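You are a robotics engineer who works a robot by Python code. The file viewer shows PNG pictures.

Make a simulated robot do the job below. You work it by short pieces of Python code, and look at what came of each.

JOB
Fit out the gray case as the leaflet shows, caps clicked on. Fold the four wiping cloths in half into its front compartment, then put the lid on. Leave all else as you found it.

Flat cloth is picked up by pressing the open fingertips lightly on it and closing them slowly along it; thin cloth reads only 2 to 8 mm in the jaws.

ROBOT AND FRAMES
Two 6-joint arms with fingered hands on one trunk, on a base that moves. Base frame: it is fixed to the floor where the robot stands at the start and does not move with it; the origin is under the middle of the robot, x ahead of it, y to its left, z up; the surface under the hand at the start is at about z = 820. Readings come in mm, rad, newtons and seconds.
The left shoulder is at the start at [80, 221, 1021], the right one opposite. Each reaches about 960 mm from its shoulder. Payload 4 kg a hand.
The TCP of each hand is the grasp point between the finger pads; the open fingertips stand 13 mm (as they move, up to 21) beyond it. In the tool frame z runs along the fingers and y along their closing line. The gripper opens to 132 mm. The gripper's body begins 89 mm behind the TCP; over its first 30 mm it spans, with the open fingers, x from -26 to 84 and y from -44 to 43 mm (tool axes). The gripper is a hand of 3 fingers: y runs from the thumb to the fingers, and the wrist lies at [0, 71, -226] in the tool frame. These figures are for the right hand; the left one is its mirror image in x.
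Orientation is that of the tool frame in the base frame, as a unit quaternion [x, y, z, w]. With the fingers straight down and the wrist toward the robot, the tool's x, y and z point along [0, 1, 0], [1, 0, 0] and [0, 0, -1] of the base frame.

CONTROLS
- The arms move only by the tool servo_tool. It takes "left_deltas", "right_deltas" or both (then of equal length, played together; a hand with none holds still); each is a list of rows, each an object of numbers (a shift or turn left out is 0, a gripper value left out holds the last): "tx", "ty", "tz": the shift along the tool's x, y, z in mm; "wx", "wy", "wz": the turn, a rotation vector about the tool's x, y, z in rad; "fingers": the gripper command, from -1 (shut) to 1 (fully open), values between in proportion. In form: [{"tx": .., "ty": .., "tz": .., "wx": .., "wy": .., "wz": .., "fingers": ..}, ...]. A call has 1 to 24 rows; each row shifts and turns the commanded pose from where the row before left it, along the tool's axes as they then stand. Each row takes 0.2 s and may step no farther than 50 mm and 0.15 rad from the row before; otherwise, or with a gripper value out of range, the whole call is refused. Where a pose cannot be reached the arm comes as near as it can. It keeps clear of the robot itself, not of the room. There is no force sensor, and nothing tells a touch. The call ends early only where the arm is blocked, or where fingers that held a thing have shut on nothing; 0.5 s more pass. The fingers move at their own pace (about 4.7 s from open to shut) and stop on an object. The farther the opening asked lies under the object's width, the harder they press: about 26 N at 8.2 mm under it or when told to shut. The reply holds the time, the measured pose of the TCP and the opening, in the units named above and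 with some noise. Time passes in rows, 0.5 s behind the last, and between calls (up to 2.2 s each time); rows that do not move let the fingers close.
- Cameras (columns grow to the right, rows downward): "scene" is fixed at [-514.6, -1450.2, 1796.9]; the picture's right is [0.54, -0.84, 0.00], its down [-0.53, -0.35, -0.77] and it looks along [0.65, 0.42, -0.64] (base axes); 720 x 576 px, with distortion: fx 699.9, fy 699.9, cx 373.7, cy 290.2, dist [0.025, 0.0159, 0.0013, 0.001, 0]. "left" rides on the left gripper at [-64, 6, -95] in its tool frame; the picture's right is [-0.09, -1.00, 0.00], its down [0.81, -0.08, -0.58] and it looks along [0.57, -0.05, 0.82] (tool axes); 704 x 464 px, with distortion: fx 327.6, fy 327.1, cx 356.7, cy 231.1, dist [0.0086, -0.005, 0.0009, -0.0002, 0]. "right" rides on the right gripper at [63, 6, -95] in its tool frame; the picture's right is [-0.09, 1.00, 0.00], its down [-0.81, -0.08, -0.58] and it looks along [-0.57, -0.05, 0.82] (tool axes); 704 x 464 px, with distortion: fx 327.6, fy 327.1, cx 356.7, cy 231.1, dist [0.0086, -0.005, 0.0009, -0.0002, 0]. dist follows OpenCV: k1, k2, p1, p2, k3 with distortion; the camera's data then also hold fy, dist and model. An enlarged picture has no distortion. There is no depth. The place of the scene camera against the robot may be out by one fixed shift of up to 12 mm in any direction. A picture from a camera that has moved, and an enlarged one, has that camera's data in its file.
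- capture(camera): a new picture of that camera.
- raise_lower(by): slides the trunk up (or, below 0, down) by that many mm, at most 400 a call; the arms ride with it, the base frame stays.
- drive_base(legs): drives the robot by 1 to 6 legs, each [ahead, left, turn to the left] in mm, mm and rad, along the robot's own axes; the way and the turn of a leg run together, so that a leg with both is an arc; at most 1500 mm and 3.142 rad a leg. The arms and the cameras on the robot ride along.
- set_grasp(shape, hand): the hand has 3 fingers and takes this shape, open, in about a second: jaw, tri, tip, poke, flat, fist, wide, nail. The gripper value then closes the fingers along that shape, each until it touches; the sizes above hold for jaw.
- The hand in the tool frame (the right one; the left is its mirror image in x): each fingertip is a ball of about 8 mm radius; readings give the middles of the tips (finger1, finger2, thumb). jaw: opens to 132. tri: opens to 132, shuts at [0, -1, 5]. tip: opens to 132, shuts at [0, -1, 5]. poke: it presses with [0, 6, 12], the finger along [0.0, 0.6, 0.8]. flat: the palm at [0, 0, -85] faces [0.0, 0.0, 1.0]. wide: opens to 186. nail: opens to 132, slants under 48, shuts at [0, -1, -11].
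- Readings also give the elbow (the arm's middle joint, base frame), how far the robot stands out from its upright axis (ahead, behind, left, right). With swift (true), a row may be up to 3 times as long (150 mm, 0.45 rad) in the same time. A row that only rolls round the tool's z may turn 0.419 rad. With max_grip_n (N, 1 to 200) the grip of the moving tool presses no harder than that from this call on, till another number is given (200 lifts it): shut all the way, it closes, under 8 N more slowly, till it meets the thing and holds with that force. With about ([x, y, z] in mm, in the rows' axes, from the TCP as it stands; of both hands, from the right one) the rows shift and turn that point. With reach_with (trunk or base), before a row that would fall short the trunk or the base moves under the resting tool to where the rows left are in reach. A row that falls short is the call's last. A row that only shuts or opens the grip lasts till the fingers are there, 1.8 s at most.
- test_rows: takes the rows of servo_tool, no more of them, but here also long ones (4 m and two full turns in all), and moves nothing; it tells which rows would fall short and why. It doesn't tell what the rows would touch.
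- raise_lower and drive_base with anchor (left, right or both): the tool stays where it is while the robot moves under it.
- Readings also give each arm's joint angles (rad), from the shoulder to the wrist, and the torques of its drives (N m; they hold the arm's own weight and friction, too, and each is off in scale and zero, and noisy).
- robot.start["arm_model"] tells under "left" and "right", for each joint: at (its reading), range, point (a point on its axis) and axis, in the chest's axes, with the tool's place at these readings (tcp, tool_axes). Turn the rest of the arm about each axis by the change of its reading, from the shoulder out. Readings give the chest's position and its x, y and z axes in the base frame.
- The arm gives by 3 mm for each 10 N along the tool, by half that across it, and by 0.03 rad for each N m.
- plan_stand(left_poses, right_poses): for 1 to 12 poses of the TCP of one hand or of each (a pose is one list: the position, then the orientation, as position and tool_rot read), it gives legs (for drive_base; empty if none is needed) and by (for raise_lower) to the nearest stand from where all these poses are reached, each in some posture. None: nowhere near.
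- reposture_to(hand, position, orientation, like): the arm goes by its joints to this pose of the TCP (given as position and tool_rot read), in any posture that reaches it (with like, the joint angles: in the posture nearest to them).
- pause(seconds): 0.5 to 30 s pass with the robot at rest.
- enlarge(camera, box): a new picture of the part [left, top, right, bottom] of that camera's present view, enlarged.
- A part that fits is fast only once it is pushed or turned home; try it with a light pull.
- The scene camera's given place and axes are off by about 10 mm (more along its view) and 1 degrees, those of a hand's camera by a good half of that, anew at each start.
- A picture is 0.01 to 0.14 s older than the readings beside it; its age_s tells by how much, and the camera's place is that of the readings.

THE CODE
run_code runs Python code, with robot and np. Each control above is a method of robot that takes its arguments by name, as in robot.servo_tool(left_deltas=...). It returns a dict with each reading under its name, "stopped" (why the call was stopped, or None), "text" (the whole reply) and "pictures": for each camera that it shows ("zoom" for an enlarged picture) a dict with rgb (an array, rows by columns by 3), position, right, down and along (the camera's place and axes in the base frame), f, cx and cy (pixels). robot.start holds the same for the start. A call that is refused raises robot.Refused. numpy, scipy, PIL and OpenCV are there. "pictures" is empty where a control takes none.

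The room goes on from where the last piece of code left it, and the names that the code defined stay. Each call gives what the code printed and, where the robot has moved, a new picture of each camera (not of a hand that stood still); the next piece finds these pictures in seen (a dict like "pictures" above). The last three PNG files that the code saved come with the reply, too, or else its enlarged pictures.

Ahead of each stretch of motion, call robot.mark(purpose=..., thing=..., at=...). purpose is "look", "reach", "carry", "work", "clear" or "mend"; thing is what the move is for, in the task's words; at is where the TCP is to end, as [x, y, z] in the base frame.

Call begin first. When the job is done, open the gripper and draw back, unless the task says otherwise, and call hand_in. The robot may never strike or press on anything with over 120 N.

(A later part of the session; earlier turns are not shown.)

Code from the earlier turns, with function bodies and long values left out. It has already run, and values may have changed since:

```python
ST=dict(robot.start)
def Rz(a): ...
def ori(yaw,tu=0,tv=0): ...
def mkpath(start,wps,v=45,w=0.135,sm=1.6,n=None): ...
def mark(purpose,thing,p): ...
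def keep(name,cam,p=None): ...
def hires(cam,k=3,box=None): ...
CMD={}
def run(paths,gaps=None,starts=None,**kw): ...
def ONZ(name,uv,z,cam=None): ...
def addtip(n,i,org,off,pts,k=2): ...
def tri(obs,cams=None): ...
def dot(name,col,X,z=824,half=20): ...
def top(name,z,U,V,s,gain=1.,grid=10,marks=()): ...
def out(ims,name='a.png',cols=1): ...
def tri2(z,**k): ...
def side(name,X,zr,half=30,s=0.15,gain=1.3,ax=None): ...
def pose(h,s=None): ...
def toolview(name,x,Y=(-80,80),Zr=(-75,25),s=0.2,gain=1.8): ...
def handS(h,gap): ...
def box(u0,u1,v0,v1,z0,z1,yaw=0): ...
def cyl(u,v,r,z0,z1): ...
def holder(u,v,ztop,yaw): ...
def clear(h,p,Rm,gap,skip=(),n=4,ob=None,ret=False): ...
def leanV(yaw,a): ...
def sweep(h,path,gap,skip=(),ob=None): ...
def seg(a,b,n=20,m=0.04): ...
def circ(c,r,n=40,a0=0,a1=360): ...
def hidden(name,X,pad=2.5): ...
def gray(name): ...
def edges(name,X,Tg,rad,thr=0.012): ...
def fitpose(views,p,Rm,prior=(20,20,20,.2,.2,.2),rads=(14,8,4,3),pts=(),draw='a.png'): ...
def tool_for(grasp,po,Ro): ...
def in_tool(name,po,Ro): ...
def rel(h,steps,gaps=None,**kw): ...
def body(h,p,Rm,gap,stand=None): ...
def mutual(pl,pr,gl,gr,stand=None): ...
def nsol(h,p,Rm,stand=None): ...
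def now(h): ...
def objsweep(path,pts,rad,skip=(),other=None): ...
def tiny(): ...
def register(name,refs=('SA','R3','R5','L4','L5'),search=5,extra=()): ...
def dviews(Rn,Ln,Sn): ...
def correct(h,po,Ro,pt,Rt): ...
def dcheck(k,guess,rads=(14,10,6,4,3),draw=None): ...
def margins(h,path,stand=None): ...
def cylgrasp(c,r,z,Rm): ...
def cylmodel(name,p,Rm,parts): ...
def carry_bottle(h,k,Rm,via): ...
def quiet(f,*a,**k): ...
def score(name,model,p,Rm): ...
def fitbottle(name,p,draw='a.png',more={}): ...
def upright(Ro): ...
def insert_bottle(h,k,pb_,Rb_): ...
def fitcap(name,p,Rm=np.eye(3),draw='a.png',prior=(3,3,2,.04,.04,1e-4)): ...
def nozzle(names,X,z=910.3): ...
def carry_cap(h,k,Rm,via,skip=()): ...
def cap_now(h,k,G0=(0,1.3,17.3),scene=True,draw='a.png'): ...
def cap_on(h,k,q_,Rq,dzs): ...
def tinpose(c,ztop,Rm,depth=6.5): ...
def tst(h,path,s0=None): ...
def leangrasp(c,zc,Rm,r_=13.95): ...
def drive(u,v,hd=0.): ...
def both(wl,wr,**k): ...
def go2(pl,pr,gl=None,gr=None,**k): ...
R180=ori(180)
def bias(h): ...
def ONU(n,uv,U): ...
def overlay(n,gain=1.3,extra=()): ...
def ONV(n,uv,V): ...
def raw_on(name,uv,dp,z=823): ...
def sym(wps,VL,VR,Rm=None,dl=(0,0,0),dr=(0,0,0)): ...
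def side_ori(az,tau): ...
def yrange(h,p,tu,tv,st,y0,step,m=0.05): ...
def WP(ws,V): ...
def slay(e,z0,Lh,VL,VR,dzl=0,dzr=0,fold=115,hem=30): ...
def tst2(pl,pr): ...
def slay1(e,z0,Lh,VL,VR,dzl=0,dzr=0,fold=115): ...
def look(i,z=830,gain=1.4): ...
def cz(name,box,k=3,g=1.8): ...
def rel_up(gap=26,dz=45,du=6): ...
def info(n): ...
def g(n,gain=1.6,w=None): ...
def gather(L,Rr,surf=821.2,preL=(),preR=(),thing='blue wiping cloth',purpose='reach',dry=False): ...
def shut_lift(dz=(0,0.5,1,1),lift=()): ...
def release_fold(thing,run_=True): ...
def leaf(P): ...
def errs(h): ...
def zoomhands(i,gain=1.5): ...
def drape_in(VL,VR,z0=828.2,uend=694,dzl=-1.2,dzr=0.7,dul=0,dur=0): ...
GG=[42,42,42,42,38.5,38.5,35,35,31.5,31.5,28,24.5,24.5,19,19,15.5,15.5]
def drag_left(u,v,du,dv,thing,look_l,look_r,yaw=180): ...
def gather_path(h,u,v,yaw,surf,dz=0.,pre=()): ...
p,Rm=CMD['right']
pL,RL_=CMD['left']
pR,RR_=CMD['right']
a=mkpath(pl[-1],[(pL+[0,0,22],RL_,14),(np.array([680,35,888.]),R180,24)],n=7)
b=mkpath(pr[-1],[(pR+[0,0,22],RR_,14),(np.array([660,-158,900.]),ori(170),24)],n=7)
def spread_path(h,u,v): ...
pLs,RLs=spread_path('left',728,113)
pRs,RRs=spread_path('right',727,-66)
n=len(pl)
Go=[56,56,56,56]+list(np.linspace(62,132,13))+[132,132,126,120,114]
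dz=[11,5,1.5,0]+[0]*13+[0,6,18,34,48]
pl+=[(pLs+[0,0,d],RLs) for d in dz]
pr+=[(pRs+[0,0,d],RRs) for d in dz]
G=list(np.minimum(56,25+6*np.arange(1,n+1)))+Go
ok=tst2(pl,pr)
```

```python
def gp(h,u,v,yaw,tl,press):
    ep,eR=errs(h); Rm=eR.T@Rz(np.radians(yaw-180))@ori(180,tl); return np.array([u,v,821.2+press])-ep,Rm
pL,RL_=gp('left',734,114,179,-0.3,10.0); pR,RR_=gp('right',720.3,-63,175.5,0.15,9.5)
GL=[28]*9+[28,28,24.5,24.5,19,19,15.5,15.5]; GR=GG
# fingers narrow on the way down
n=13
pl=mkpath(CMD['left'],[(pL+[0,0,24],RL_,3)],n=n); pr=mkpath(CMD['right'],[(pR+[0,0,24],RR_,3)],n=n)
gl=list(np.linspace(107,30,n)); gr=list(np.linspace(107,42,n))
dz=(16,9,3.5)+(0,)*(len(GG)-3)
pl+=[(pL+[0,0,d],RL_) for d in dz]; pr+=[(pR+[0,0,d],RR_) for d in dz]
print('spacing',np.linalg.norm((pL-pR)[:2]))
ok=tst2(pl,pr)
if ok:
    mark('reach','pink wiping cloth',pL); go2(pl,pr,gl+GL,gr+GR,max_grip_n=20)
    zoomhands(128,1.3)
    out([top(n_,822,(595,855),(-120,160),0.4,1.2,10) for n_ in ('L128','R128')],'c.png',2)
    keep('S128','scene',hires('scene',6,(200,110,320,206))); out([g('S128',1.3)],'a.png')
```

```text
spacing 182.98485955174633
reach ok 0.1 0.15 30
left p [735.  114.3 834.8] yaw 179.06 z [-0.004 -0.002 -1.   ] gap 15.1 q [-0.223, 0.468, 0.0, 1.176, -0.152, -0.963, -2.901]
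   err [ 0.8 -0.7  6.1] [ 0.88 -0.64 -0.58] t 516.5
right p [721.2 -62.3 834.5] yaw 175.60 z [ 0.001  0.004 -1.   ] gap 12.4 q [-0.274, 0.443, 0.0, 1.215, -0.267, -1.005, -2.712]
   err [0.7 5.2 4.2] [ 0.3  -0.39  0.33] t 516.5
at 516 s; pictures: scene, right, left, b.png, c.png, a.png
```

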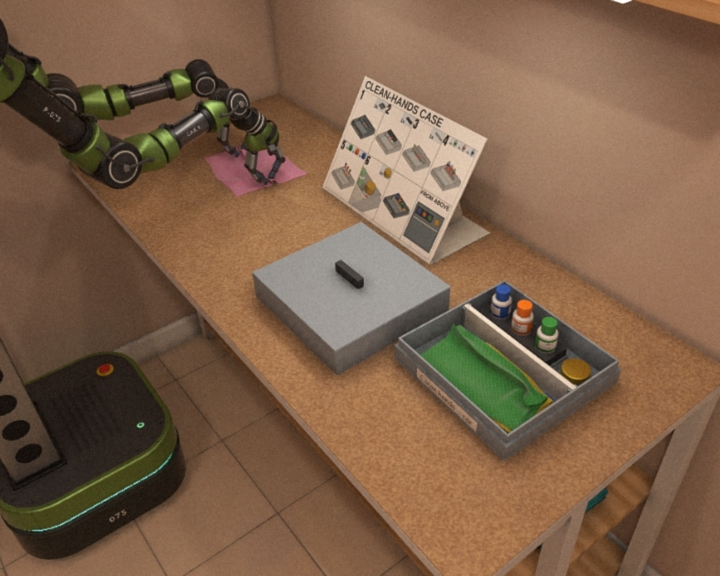

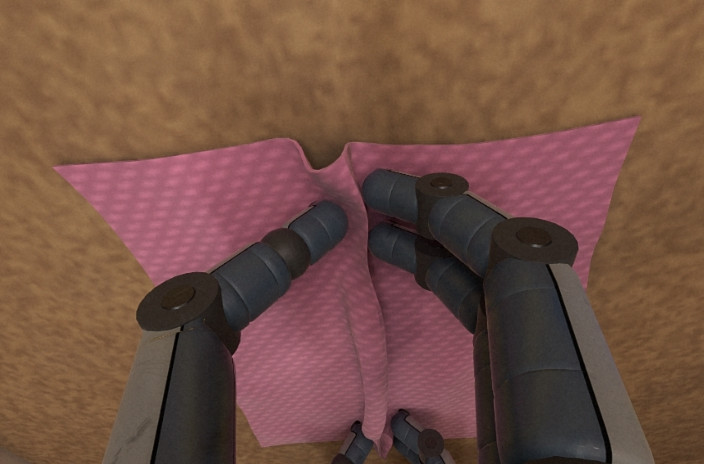

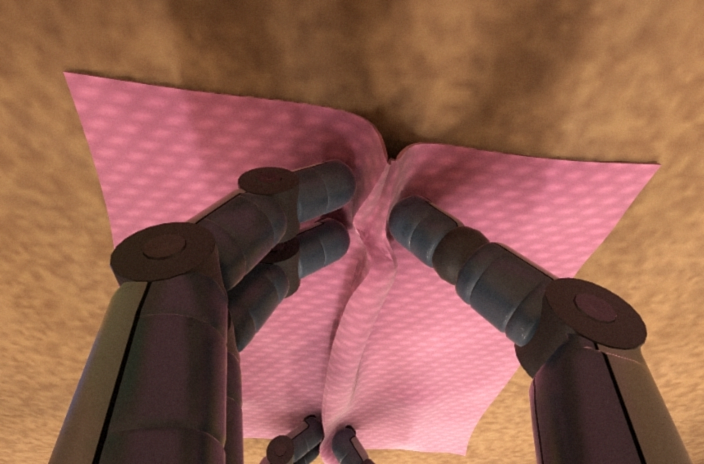

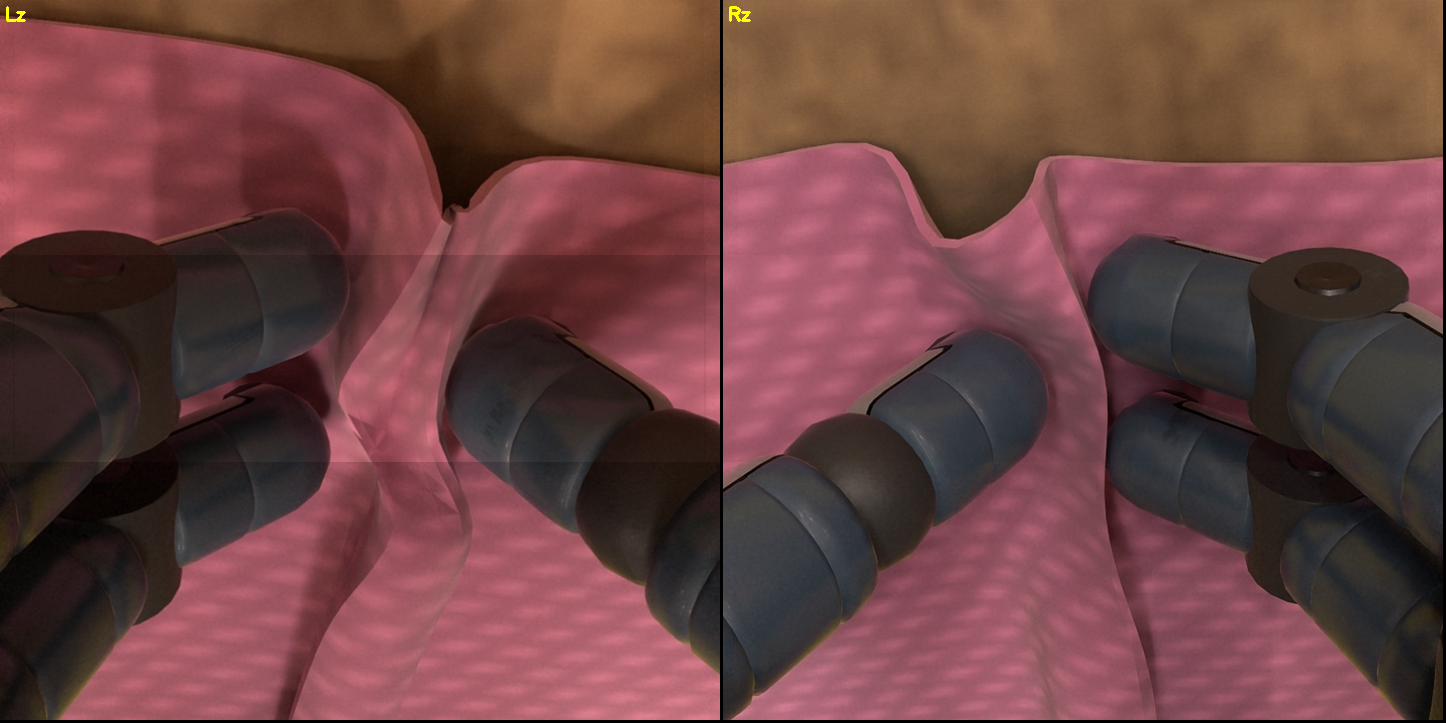

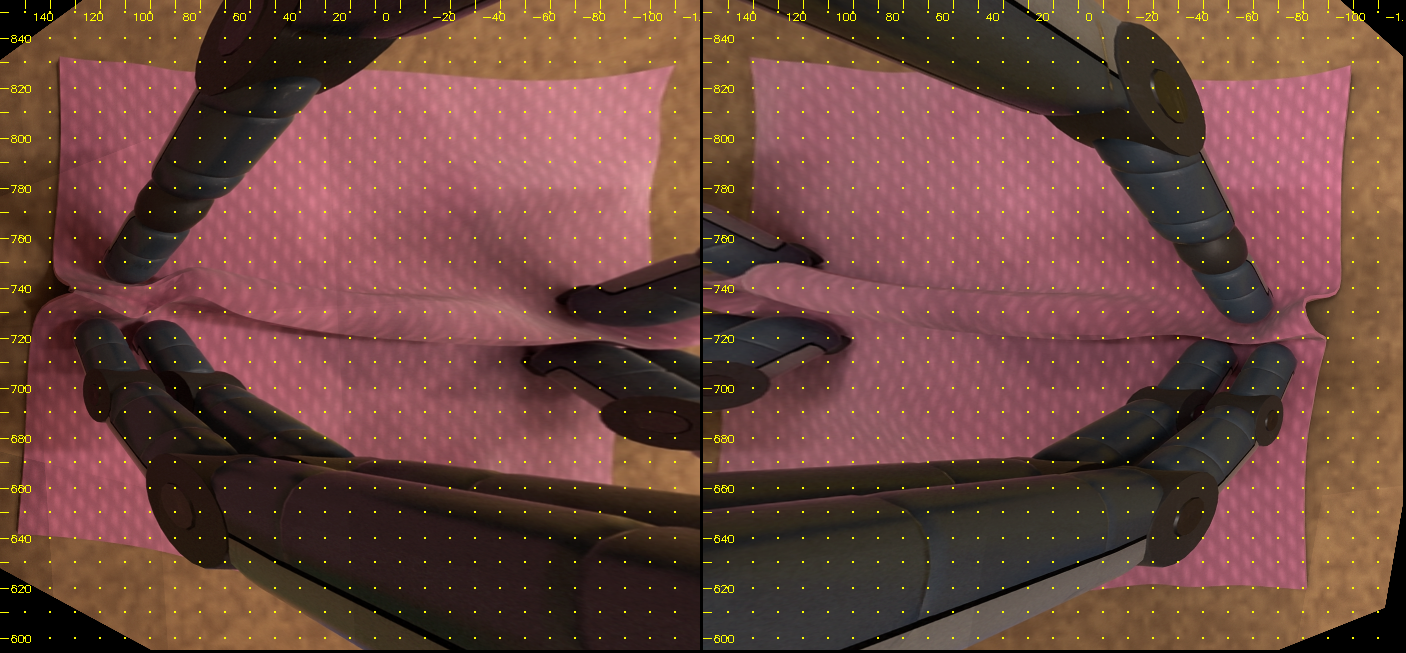

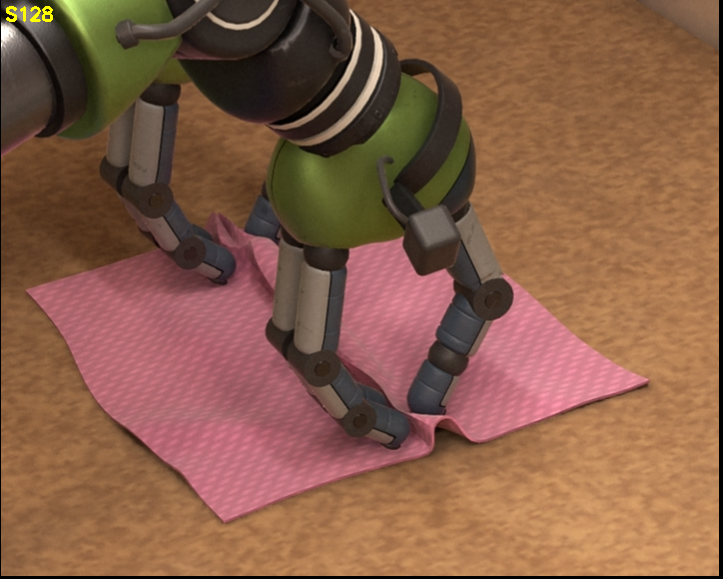

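```python
shut_lift()
print(ST['left_finger_gap'],ST['right_finger_gap'])
ps=[[(CMD[h][0]+np.array(d)*[s[0],s[1],1],CMD[h][1]) for d in ([0,0,3],[0,0,7],[1,0.3,13],[2,0.6,22],[3,1,33],[4,1,40])] for h,s in (('left',(-1,0)),('right',(1,-2)))]
mark('carry','pink wiping cloth',[698,-846,866]); go2(ps[0],ps[1],None,max_grip_n=15)
zoomhands(129,1.3)
out([top(n_,822,(615,835),(-120,160),0.4,1.2,10) for n_ in ('L129','R129')],'c.png',2)
keep('S129','scene',hires('scene',6,(200,110,320,206))); out([g('S129',1.3)],'a.png')
```

```text
left p [735.6 114.  835.8] yaw 179.06 z [-0.004 -0.002 -1.   ] gap 0.0 q [-0.223, 0.468, 0.0, 1.182, -0.152, -0.967, -2.902]
   err [ 1.4 -1.   6.1] [ 0.88 -0.64 -0.58] t 518.4
right p [720.7 -62.1 833.4] yaw 175.60 z [-0.001  0.006 -1.   ] gap 8.0 q [-0.276, 0.442, 0.0, 1.218, -0.267, -1.007, -2.712]
   err [0.2 5.4 2.1] [ 0.37 -0.3   0.33] t 518.4
0.0 8.0
left p [730.3 113.7 872.4] yaw 179.06 z [-0.007 -0.003 -1.   ] gap 0.0 q [-0.225, 0.454, 0.0, 1.312, -0.143, -1.086, -2.92]
   err [ 0.1 -1.3  2.7] [ 0.85 -0.48 -0.58] t 520.1
right p [724.  -64.3 871.5] yaw 175.60 z [-0.001  0.006 -1.   ] gap 7.6 q [-0.271, 0.45, 0.0, 1.316, -0.248, -1.11, -2.749]
   err [-0.5  5.2  0.2] [ 0.37 -0.3   0.33] t 520.1
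at 520 s; pictures: scene, right, left, b.png, c.png, a.png
```

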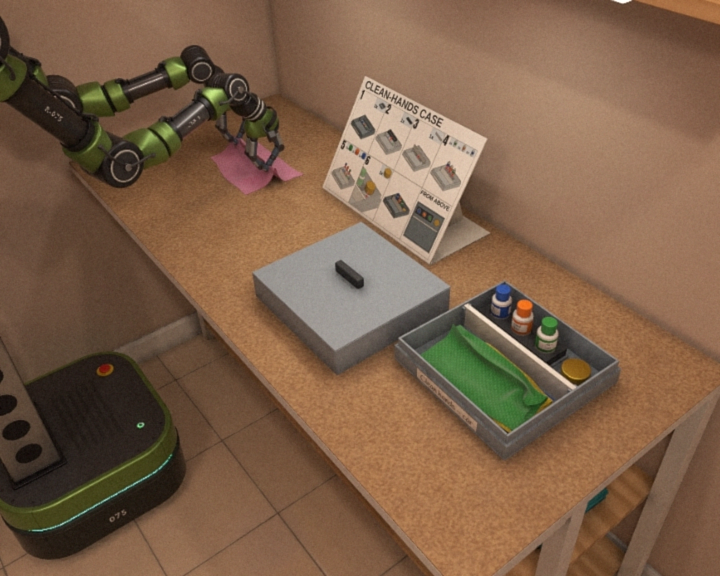

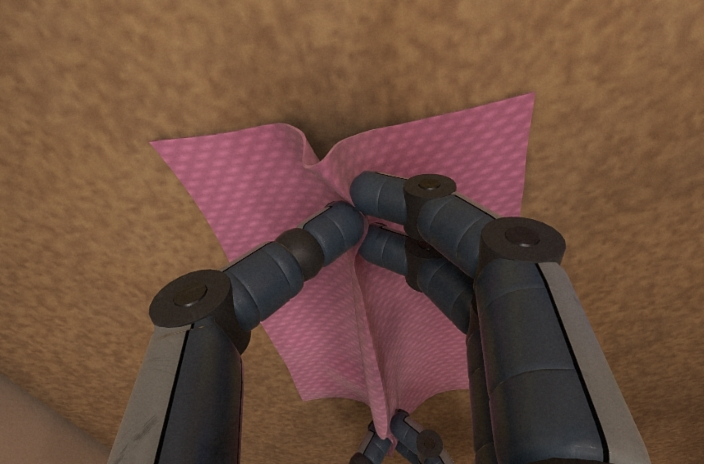

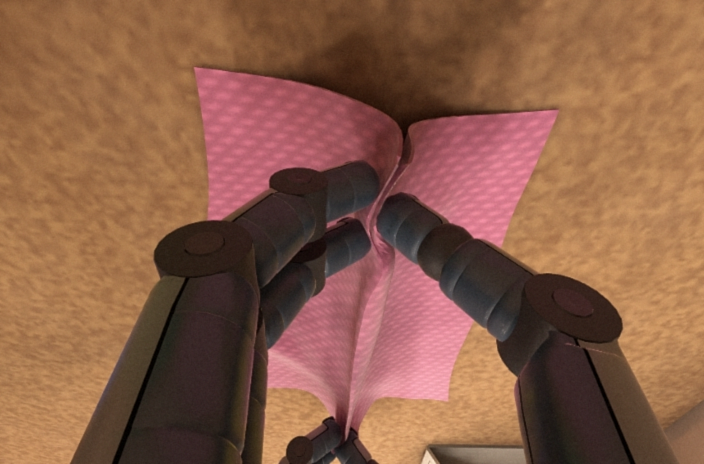

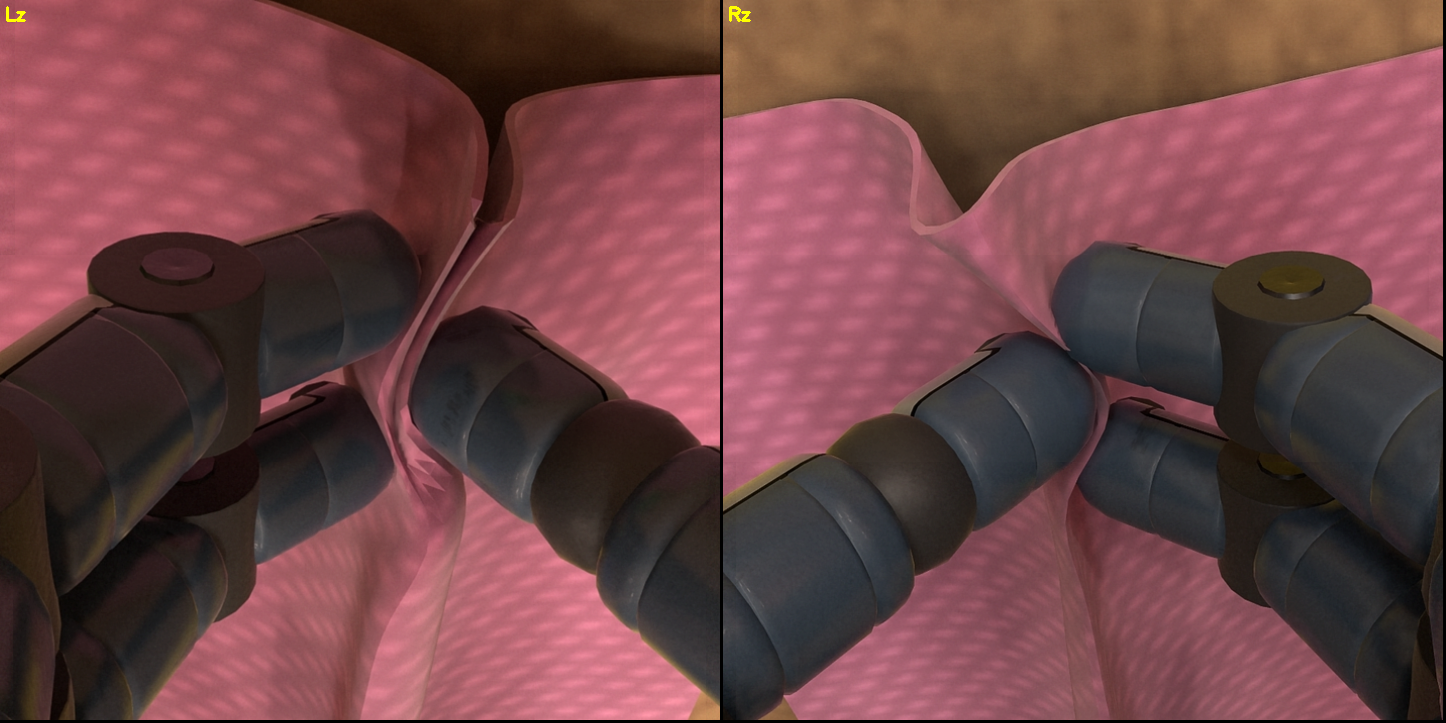

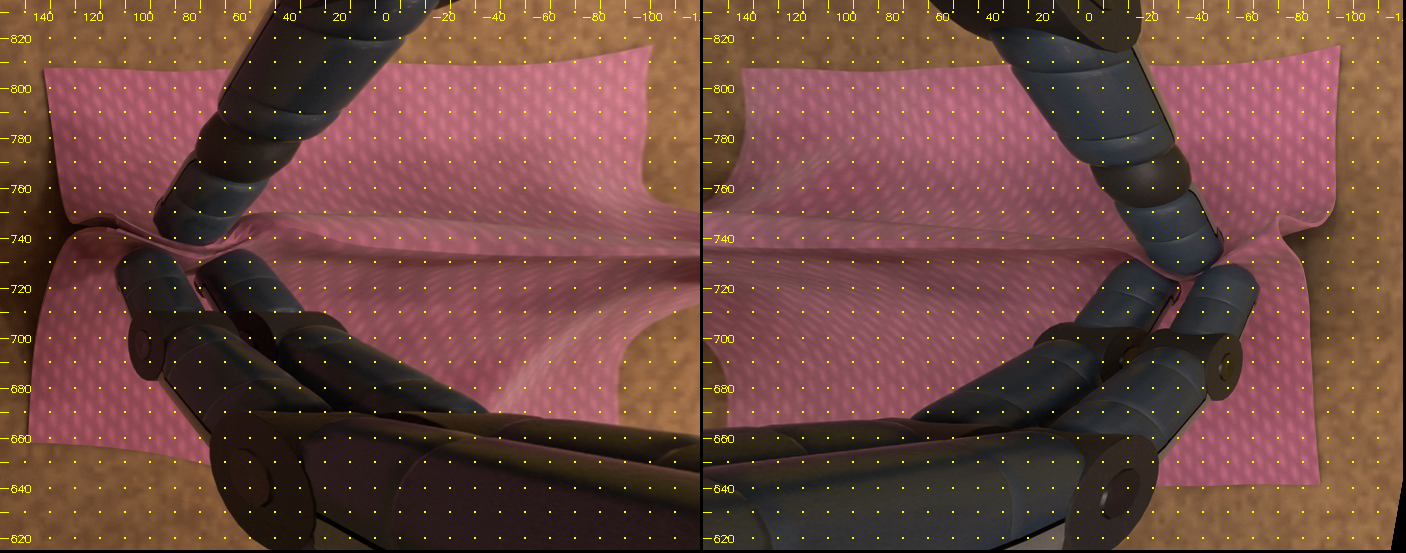

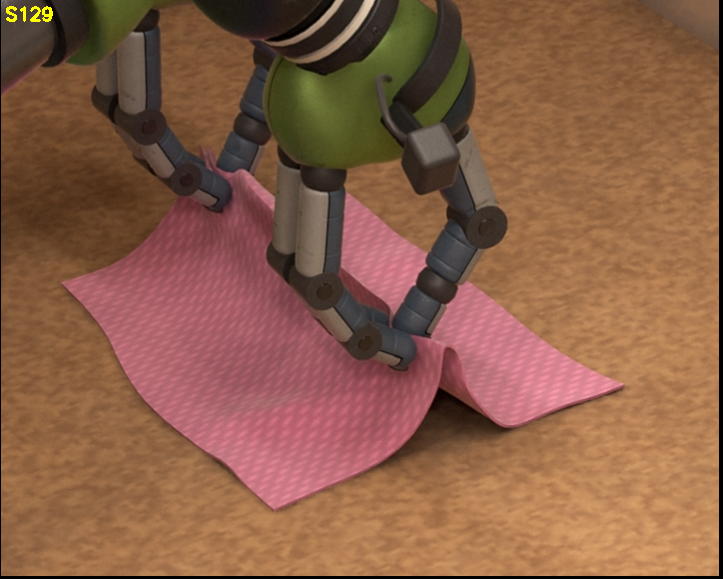

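```python
VL,VR=CMD['left'][0][1],CMD['right'][0][1]
wl=[(np.array([727,VL-2,925.]),ori(179.5),18),(np.array([700,VL-8,985.]),R180,22),(np.array([630,VL-13,1013.]),R180,26),(np.array([560,VL-14,1018.]),R180,22)]
wr=[(np.array([725,VR-2,927.]),ori(177),18),(np.array([700,VR-8,987.]),ori(179),22),(np.array([630,VR-13,1015.]),R180,26),(np.array([560,VR-14,1020.]),R180,22)]
pl,pr=both(wl,wr,sm=2.4); ok=tst2(pl,pr)
if ok:
    go2(pl,pr,None,max_grip_n=15)
    keep('S130','scene',hires('scene',6,(140,100,260,196))); keep('R130','right',hires('right',4,(260,60,436,176))); keep('L130','left',hires('left',4,(290,60,466,176)))
    out([g('S130',1.4),g('R130',1.4),g('L130',1.4)],'a.png',2)
```

```text
reach ok 0.08 0.08 15
left p [ 559.1   99.1 1019.7] yaw 179.63 z [ 0.011  0.012 -1.   ] gap 0.0 q [-0.372, 0.197, 0.0, 2.157, -0.241, -1.676, -2.901]
   err [-0.9 -1.8  1.7] [ 0.68 -0.62 -0.37] t 523.4
right p [ 559.8  -79.6 1019.4] yaw -179.96 z [ 0.005  0.007 -1.   ] gap 7.4 q [-0.337, 0.19, 0.0, 2.166, -0.218, -1.679, -2.894]
   err [-0.2  3.9 -0.6] [ 0.37 -0.26  0.05] t 523.4
at 524 s; pictures: scene, right, left, a.png
```

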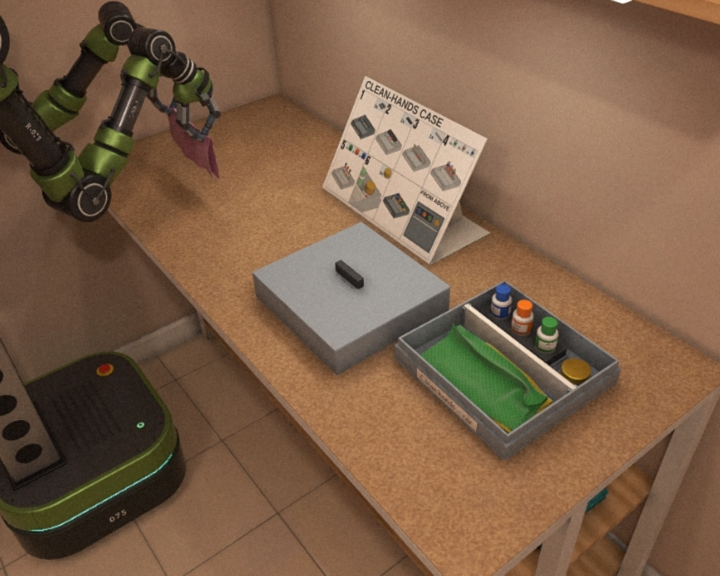

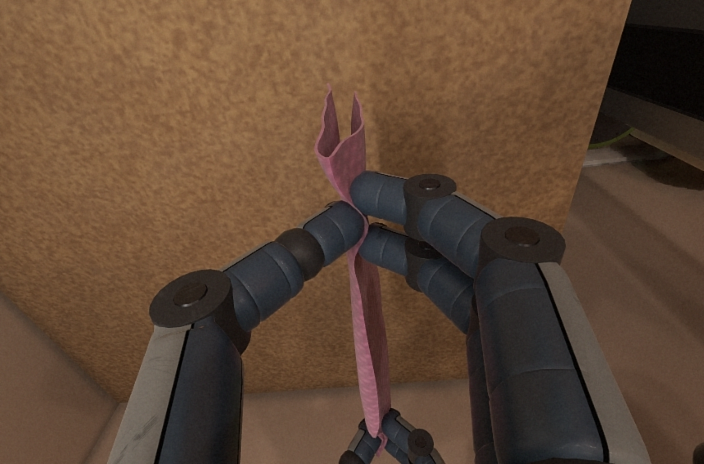

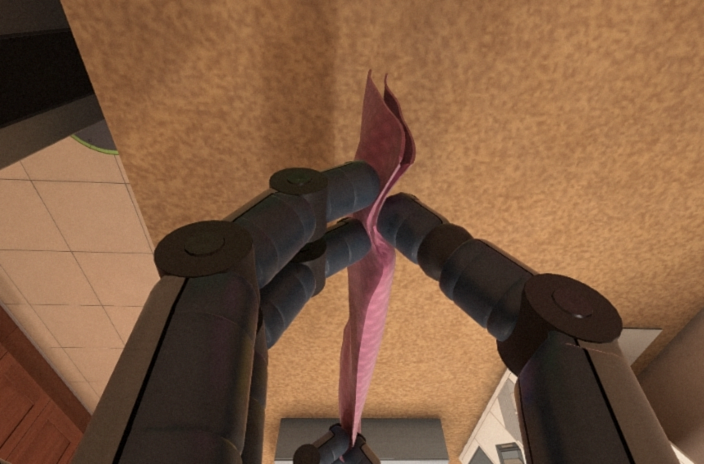

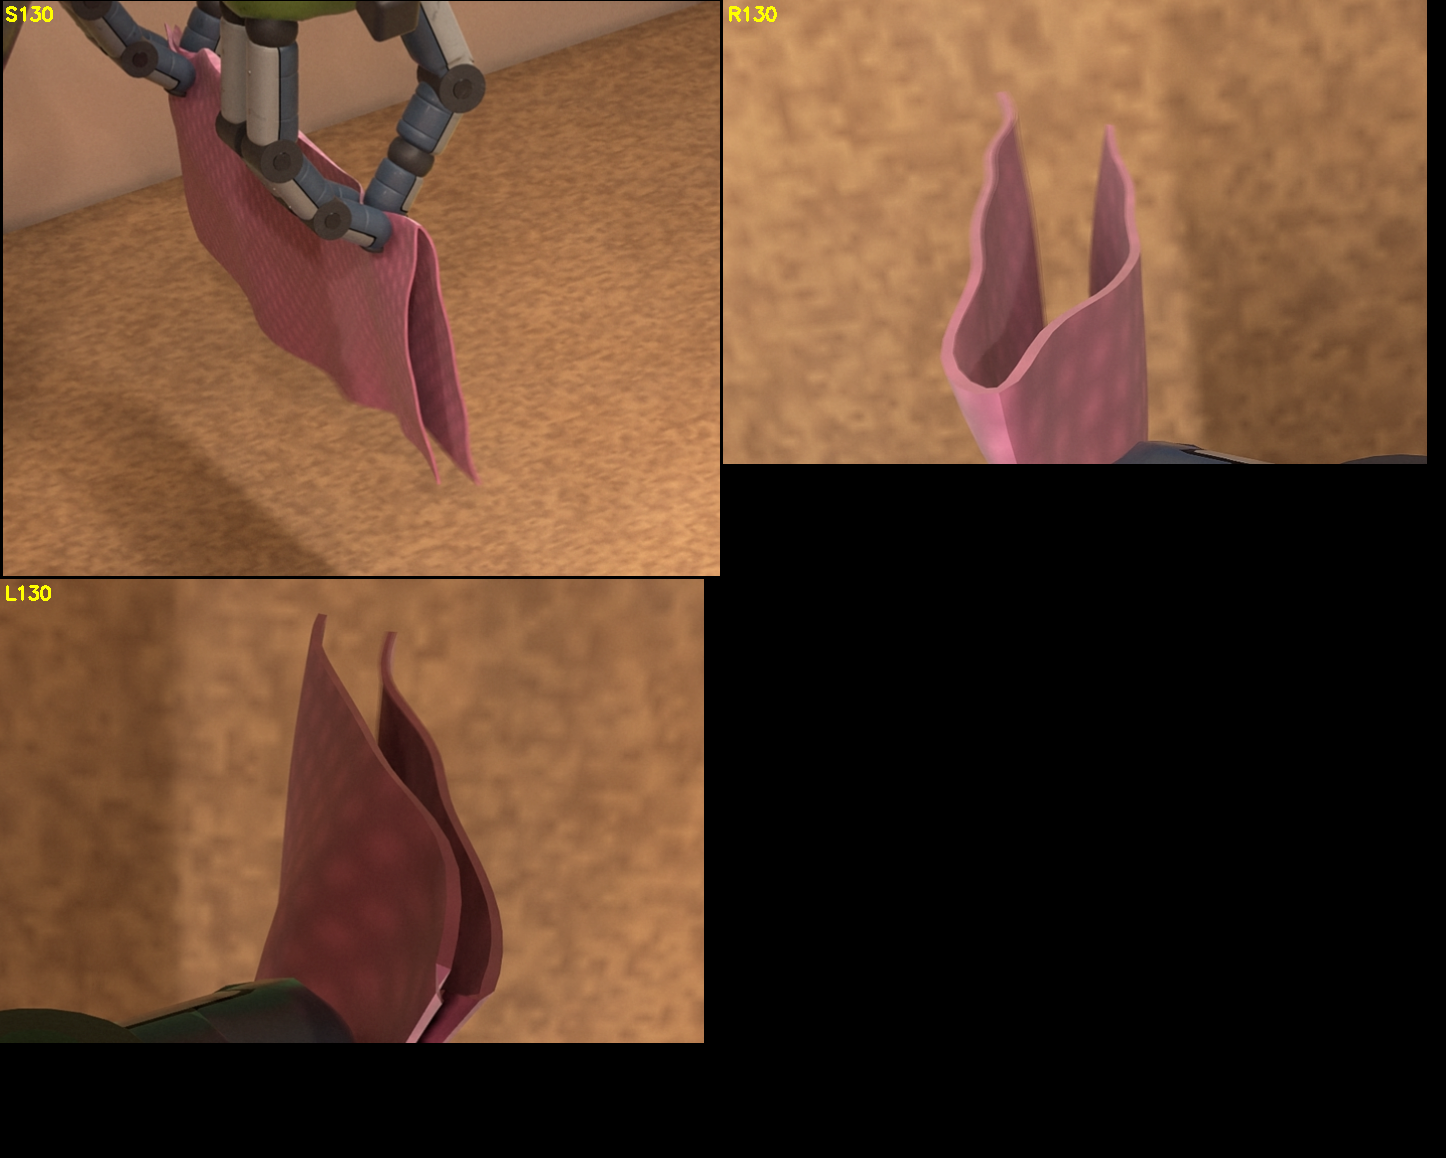

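```python
print('R far',tri([('S130',(478,484)),('R130',(1003-723,94))])[0])
print('R near',tri([('S130',(439,485)),('R130',(1110-723,126))])[0])
for z in (895,905,915): print(z,ONZ('L130',(391,632-579),z).round(1),ONZ('L130',(322,615-579),z).round(1))
print('mid',ONU('S130',(268,340),558),ONU('S130',(355,402),558),ONU('S130',(200,238),566))
```

```text
R far [ 573.193 -106.831  901.101]
R near [ 557.258 -101.202  903.602]
895 [572.4 126.1 895. ] [561.8 127.6 895. ]
905 [571.2 127.6 905. ] [561.  129.1 905. ]
915 [570.  129.2 915. ] [560.3 130.6 915. ]
mid [558.     69.381 894.712] [558.    -20.124 904.849] [566.    151.377 907.008]
at 524 s; pictures: none, as the robot has not moved
```

```python
mark('carry','pink wiping cloth',[699,-850,866])
drive(40,-942,0.0)
print(CMD['left'][0],CMD['right'][0],pose('left')[0],pose('right')[0])
eL=errs('left')[0]; eR_=errs('right')[0]
pl,pr=drape_in(-849.5-eL[1],-1028.5-eR_[1]-0.5,z0=845,uend=698,dur=4,dzr=1.5)
ok=tst2(pl,pr); sweep('left',pl,10); sweep('right',pr,10)
if ok:
    go2(pl,pr,None,max_grip_n=15)
    look(131,842,1.4); out([g('L131',1.3),g('R131',1.3)],'b.png',1)
```

```text
stand [  45.794 -953.221 1391.3     -0.001]
[ 553.552 -866.435 1017.805] [  551.992 -1050.804  1019.49 ] [ 552.677 -868.273 1019.471] [  551.856 -1046.913  1018.904]
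reach ok 0.11 0.11 21
left clearance [(20.4, 'floor', 'f10.0', 20), (21.9, 'div', 'th0.8', 20), (24.1, 'wF', 'f10.0', 10), (26.7, 'table', 'f10.0', 20), (28.3, 'wL', 'f21.7', 20), (33.5, 'sL', 'f20.3', 20)]
right clearance [(18.7, 'div', 'th0.7', 20), (22.9, 'wR', 'f11.5', 20), (23.1, 'floor', 'f10.0', 20), (27.2, 'wF', 'f10.0', 10), (28.1, 'sR', 'f10.0', 19), (29.4, 'table', 'f10.0', 20)]
left p [ 698.3 -846.7  869. ] yaw 179.58 z [ 0.351  0.004 -0.936] gap 0.0 q [-0.269, 0.168, 0.0, 1.597, -0.342, -0.749, -2.763]
   err [0.3 0.9 4.2] [ 0.34 -0.53 -0.29] t 533.3
right p [  702.  -1025.5   867.8] yaw -179.71 z [ 0.345  0.005 -0.938] gap 7.4 q [-0.319, 0.204, 0.0, 1.55, -0.398, -0.763, -2.684]
   err [-0.   7.4  0.3] [ 0.18 -0.21  0.35] t 533.3
at 533 s; pictures: scene, right, left, a.png, c.png, b.png
```

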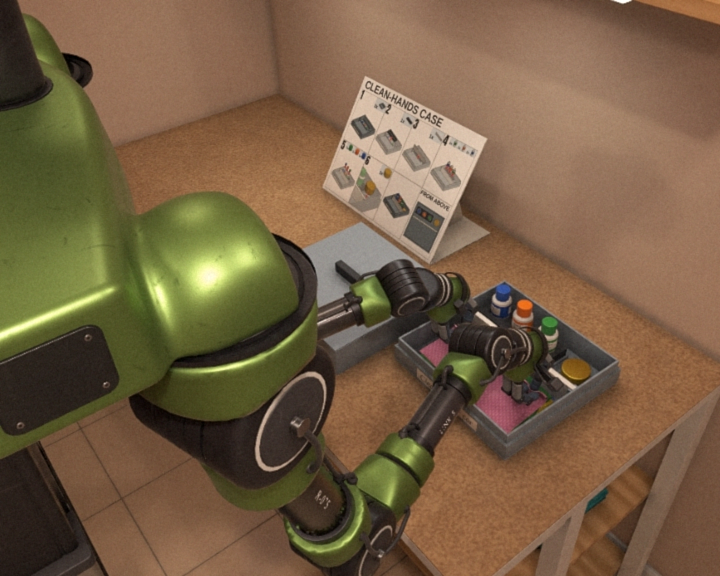

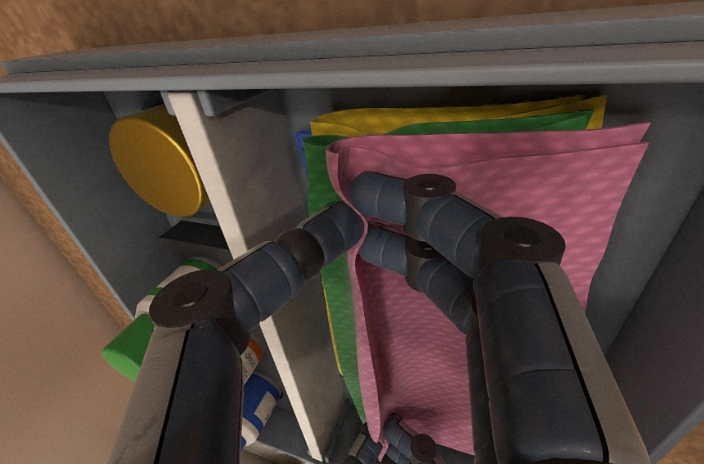

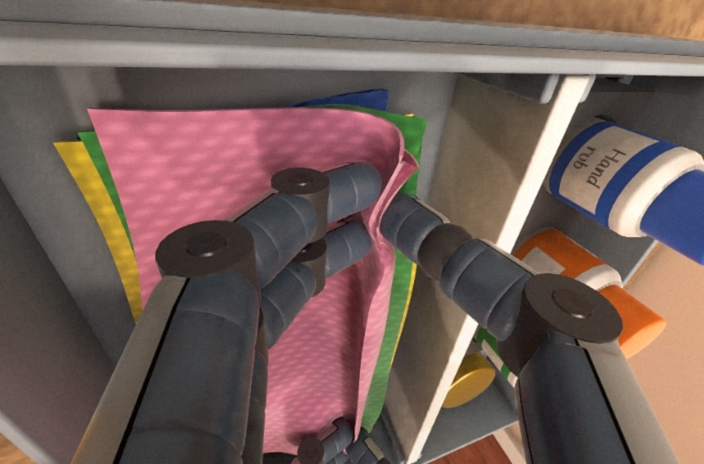

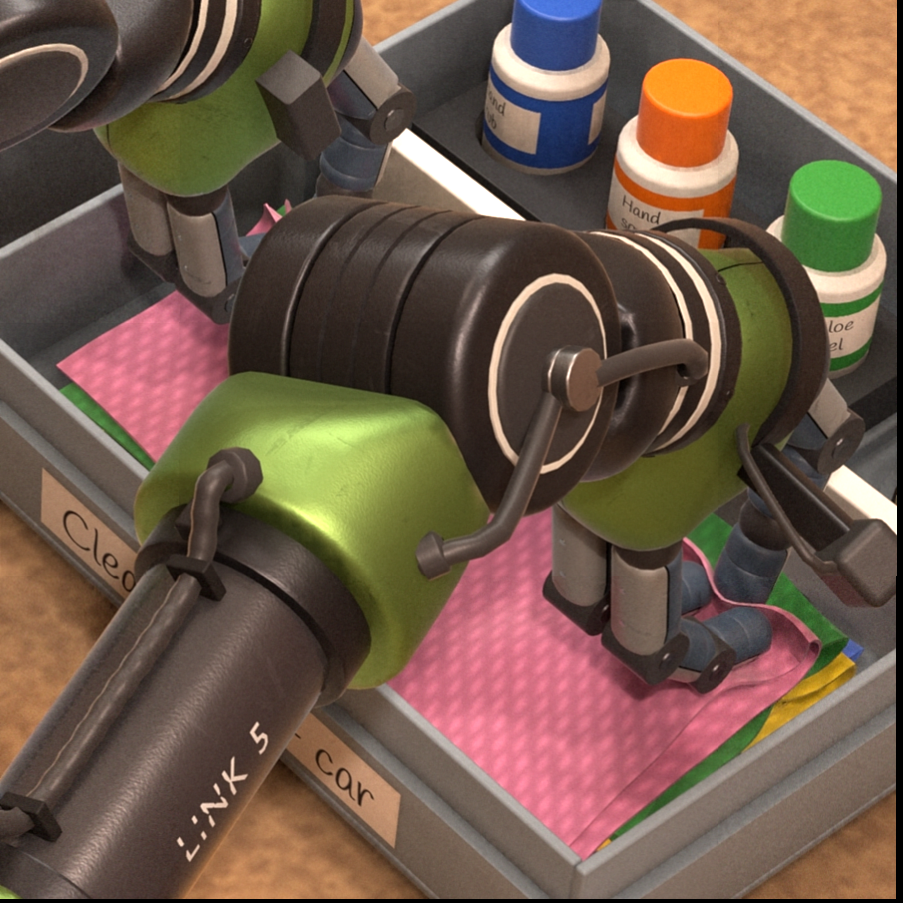

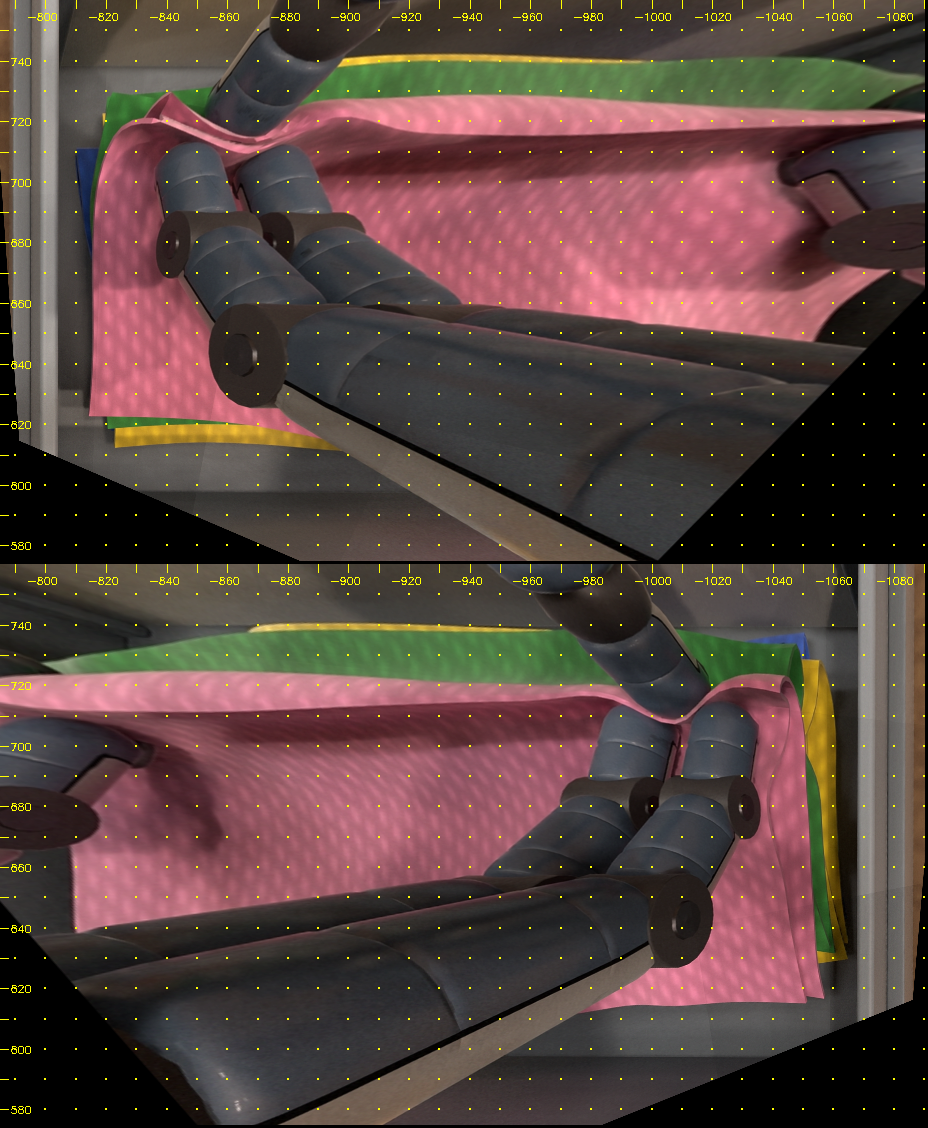

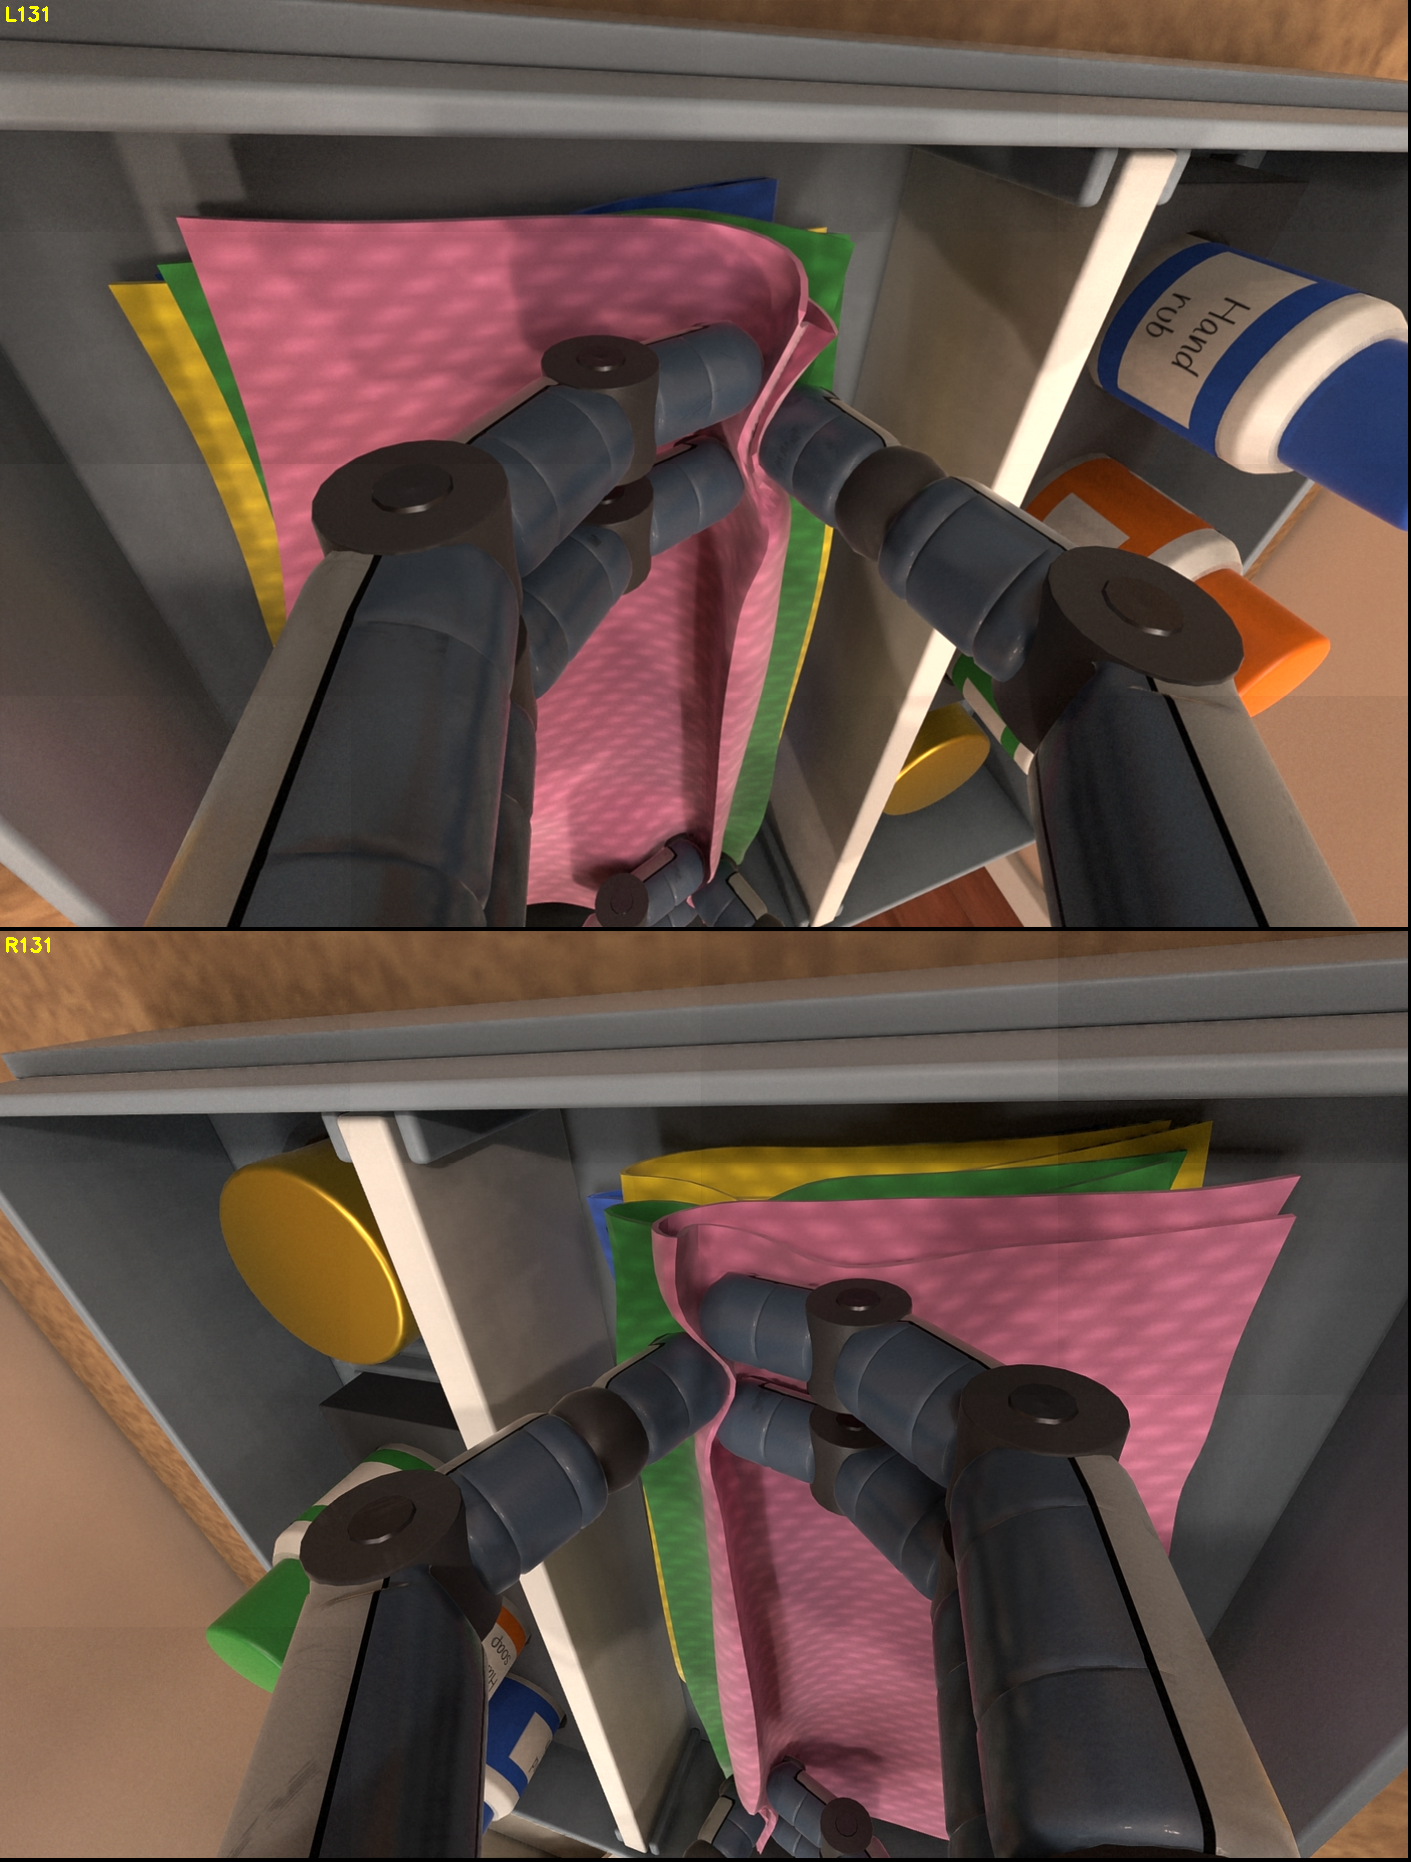

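```python
ps={}
for h,k in (('left',1.3),('right',1.0)):
    p,Rm=CMD[h]
    ps[h]=[(p+np.array(d)*[1,1,k if d[2]<0 else 1],Rm) for d in ([1,0,-4],[1,0,-7],[1.5,0,-7],[2,0,-6],[3,0,-4],[5,0,1],[6,0,9],[5,0,22],[0,0,42])]+[(p+[-10,0,66],ori(180,13)),(p+[-20,0,84],ori(180,6)),(p+[-25,0,90],ori(180,2))]
G=[0,0,15,21,23,23,23,23,28,34,40,42]
ok=tst2(ps['left'],ps['right']); sweep('left',ps['left'],[max(8,x) for x in G]); sweep('right',ps['right'],[max(8,x) for x in G])
if ok:
    mark('clear','pink wiping cloth',ps['left'][-1][0]); go2(ps['left'],ps['right'],G)
    look(132,842,1.4); out([g('L132',1.3),g('R132',1.3)],'b.png',1)
```

```text
reach ok 0.08 0.12 12
left clearance [(10.4, 'floor', 'f10.0', 2), (12.9, 'div', 'th0.5', 5), (16.7, 'table', 'f10.0', 2), (27.7, 'wL', 'f22.0', 1), (33.1, 'sL', 'f21.2', 1), (42.4, 'wF', 'f12.0', 3)]
right clearance [(9.6, 'div', 'th0.3', 5), (15.2, 'floor', 'f10.0', 2), (21.5, 'table', 'f10.0', 2), (22.5, 'wR', 'f11.8', 1), (27.8, 'sR', 'f10.7', 1), (46.9, 'wF', 'f12.0', 3)]
left p [ 672.8 -847.5  958.3] yaw 179.52 z [ 0.049  0.01  -0.999] gap 40.6 q [-0.253, 0.342, 0.0, 1.73, -0.176, -1.342, -2.929]
   err [-0.2  0.1  3.5] [ 0.57 -0.78 -0.45] t 537.0
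right p [  676.9 -1025.8   958.5] yaw -179.96 z [ 0.036  0.006 -0.999] gap 40.8 q [-0.293, 0.377, 0.0, 1.679, -0.199, -1.344, -2.871]
   err [-0.1  7.   1. ] [ 0.35 -0.08  0.05] t 537.0
at 537 s; pictures: scene, right, left, a.png, c.png, b.png
```

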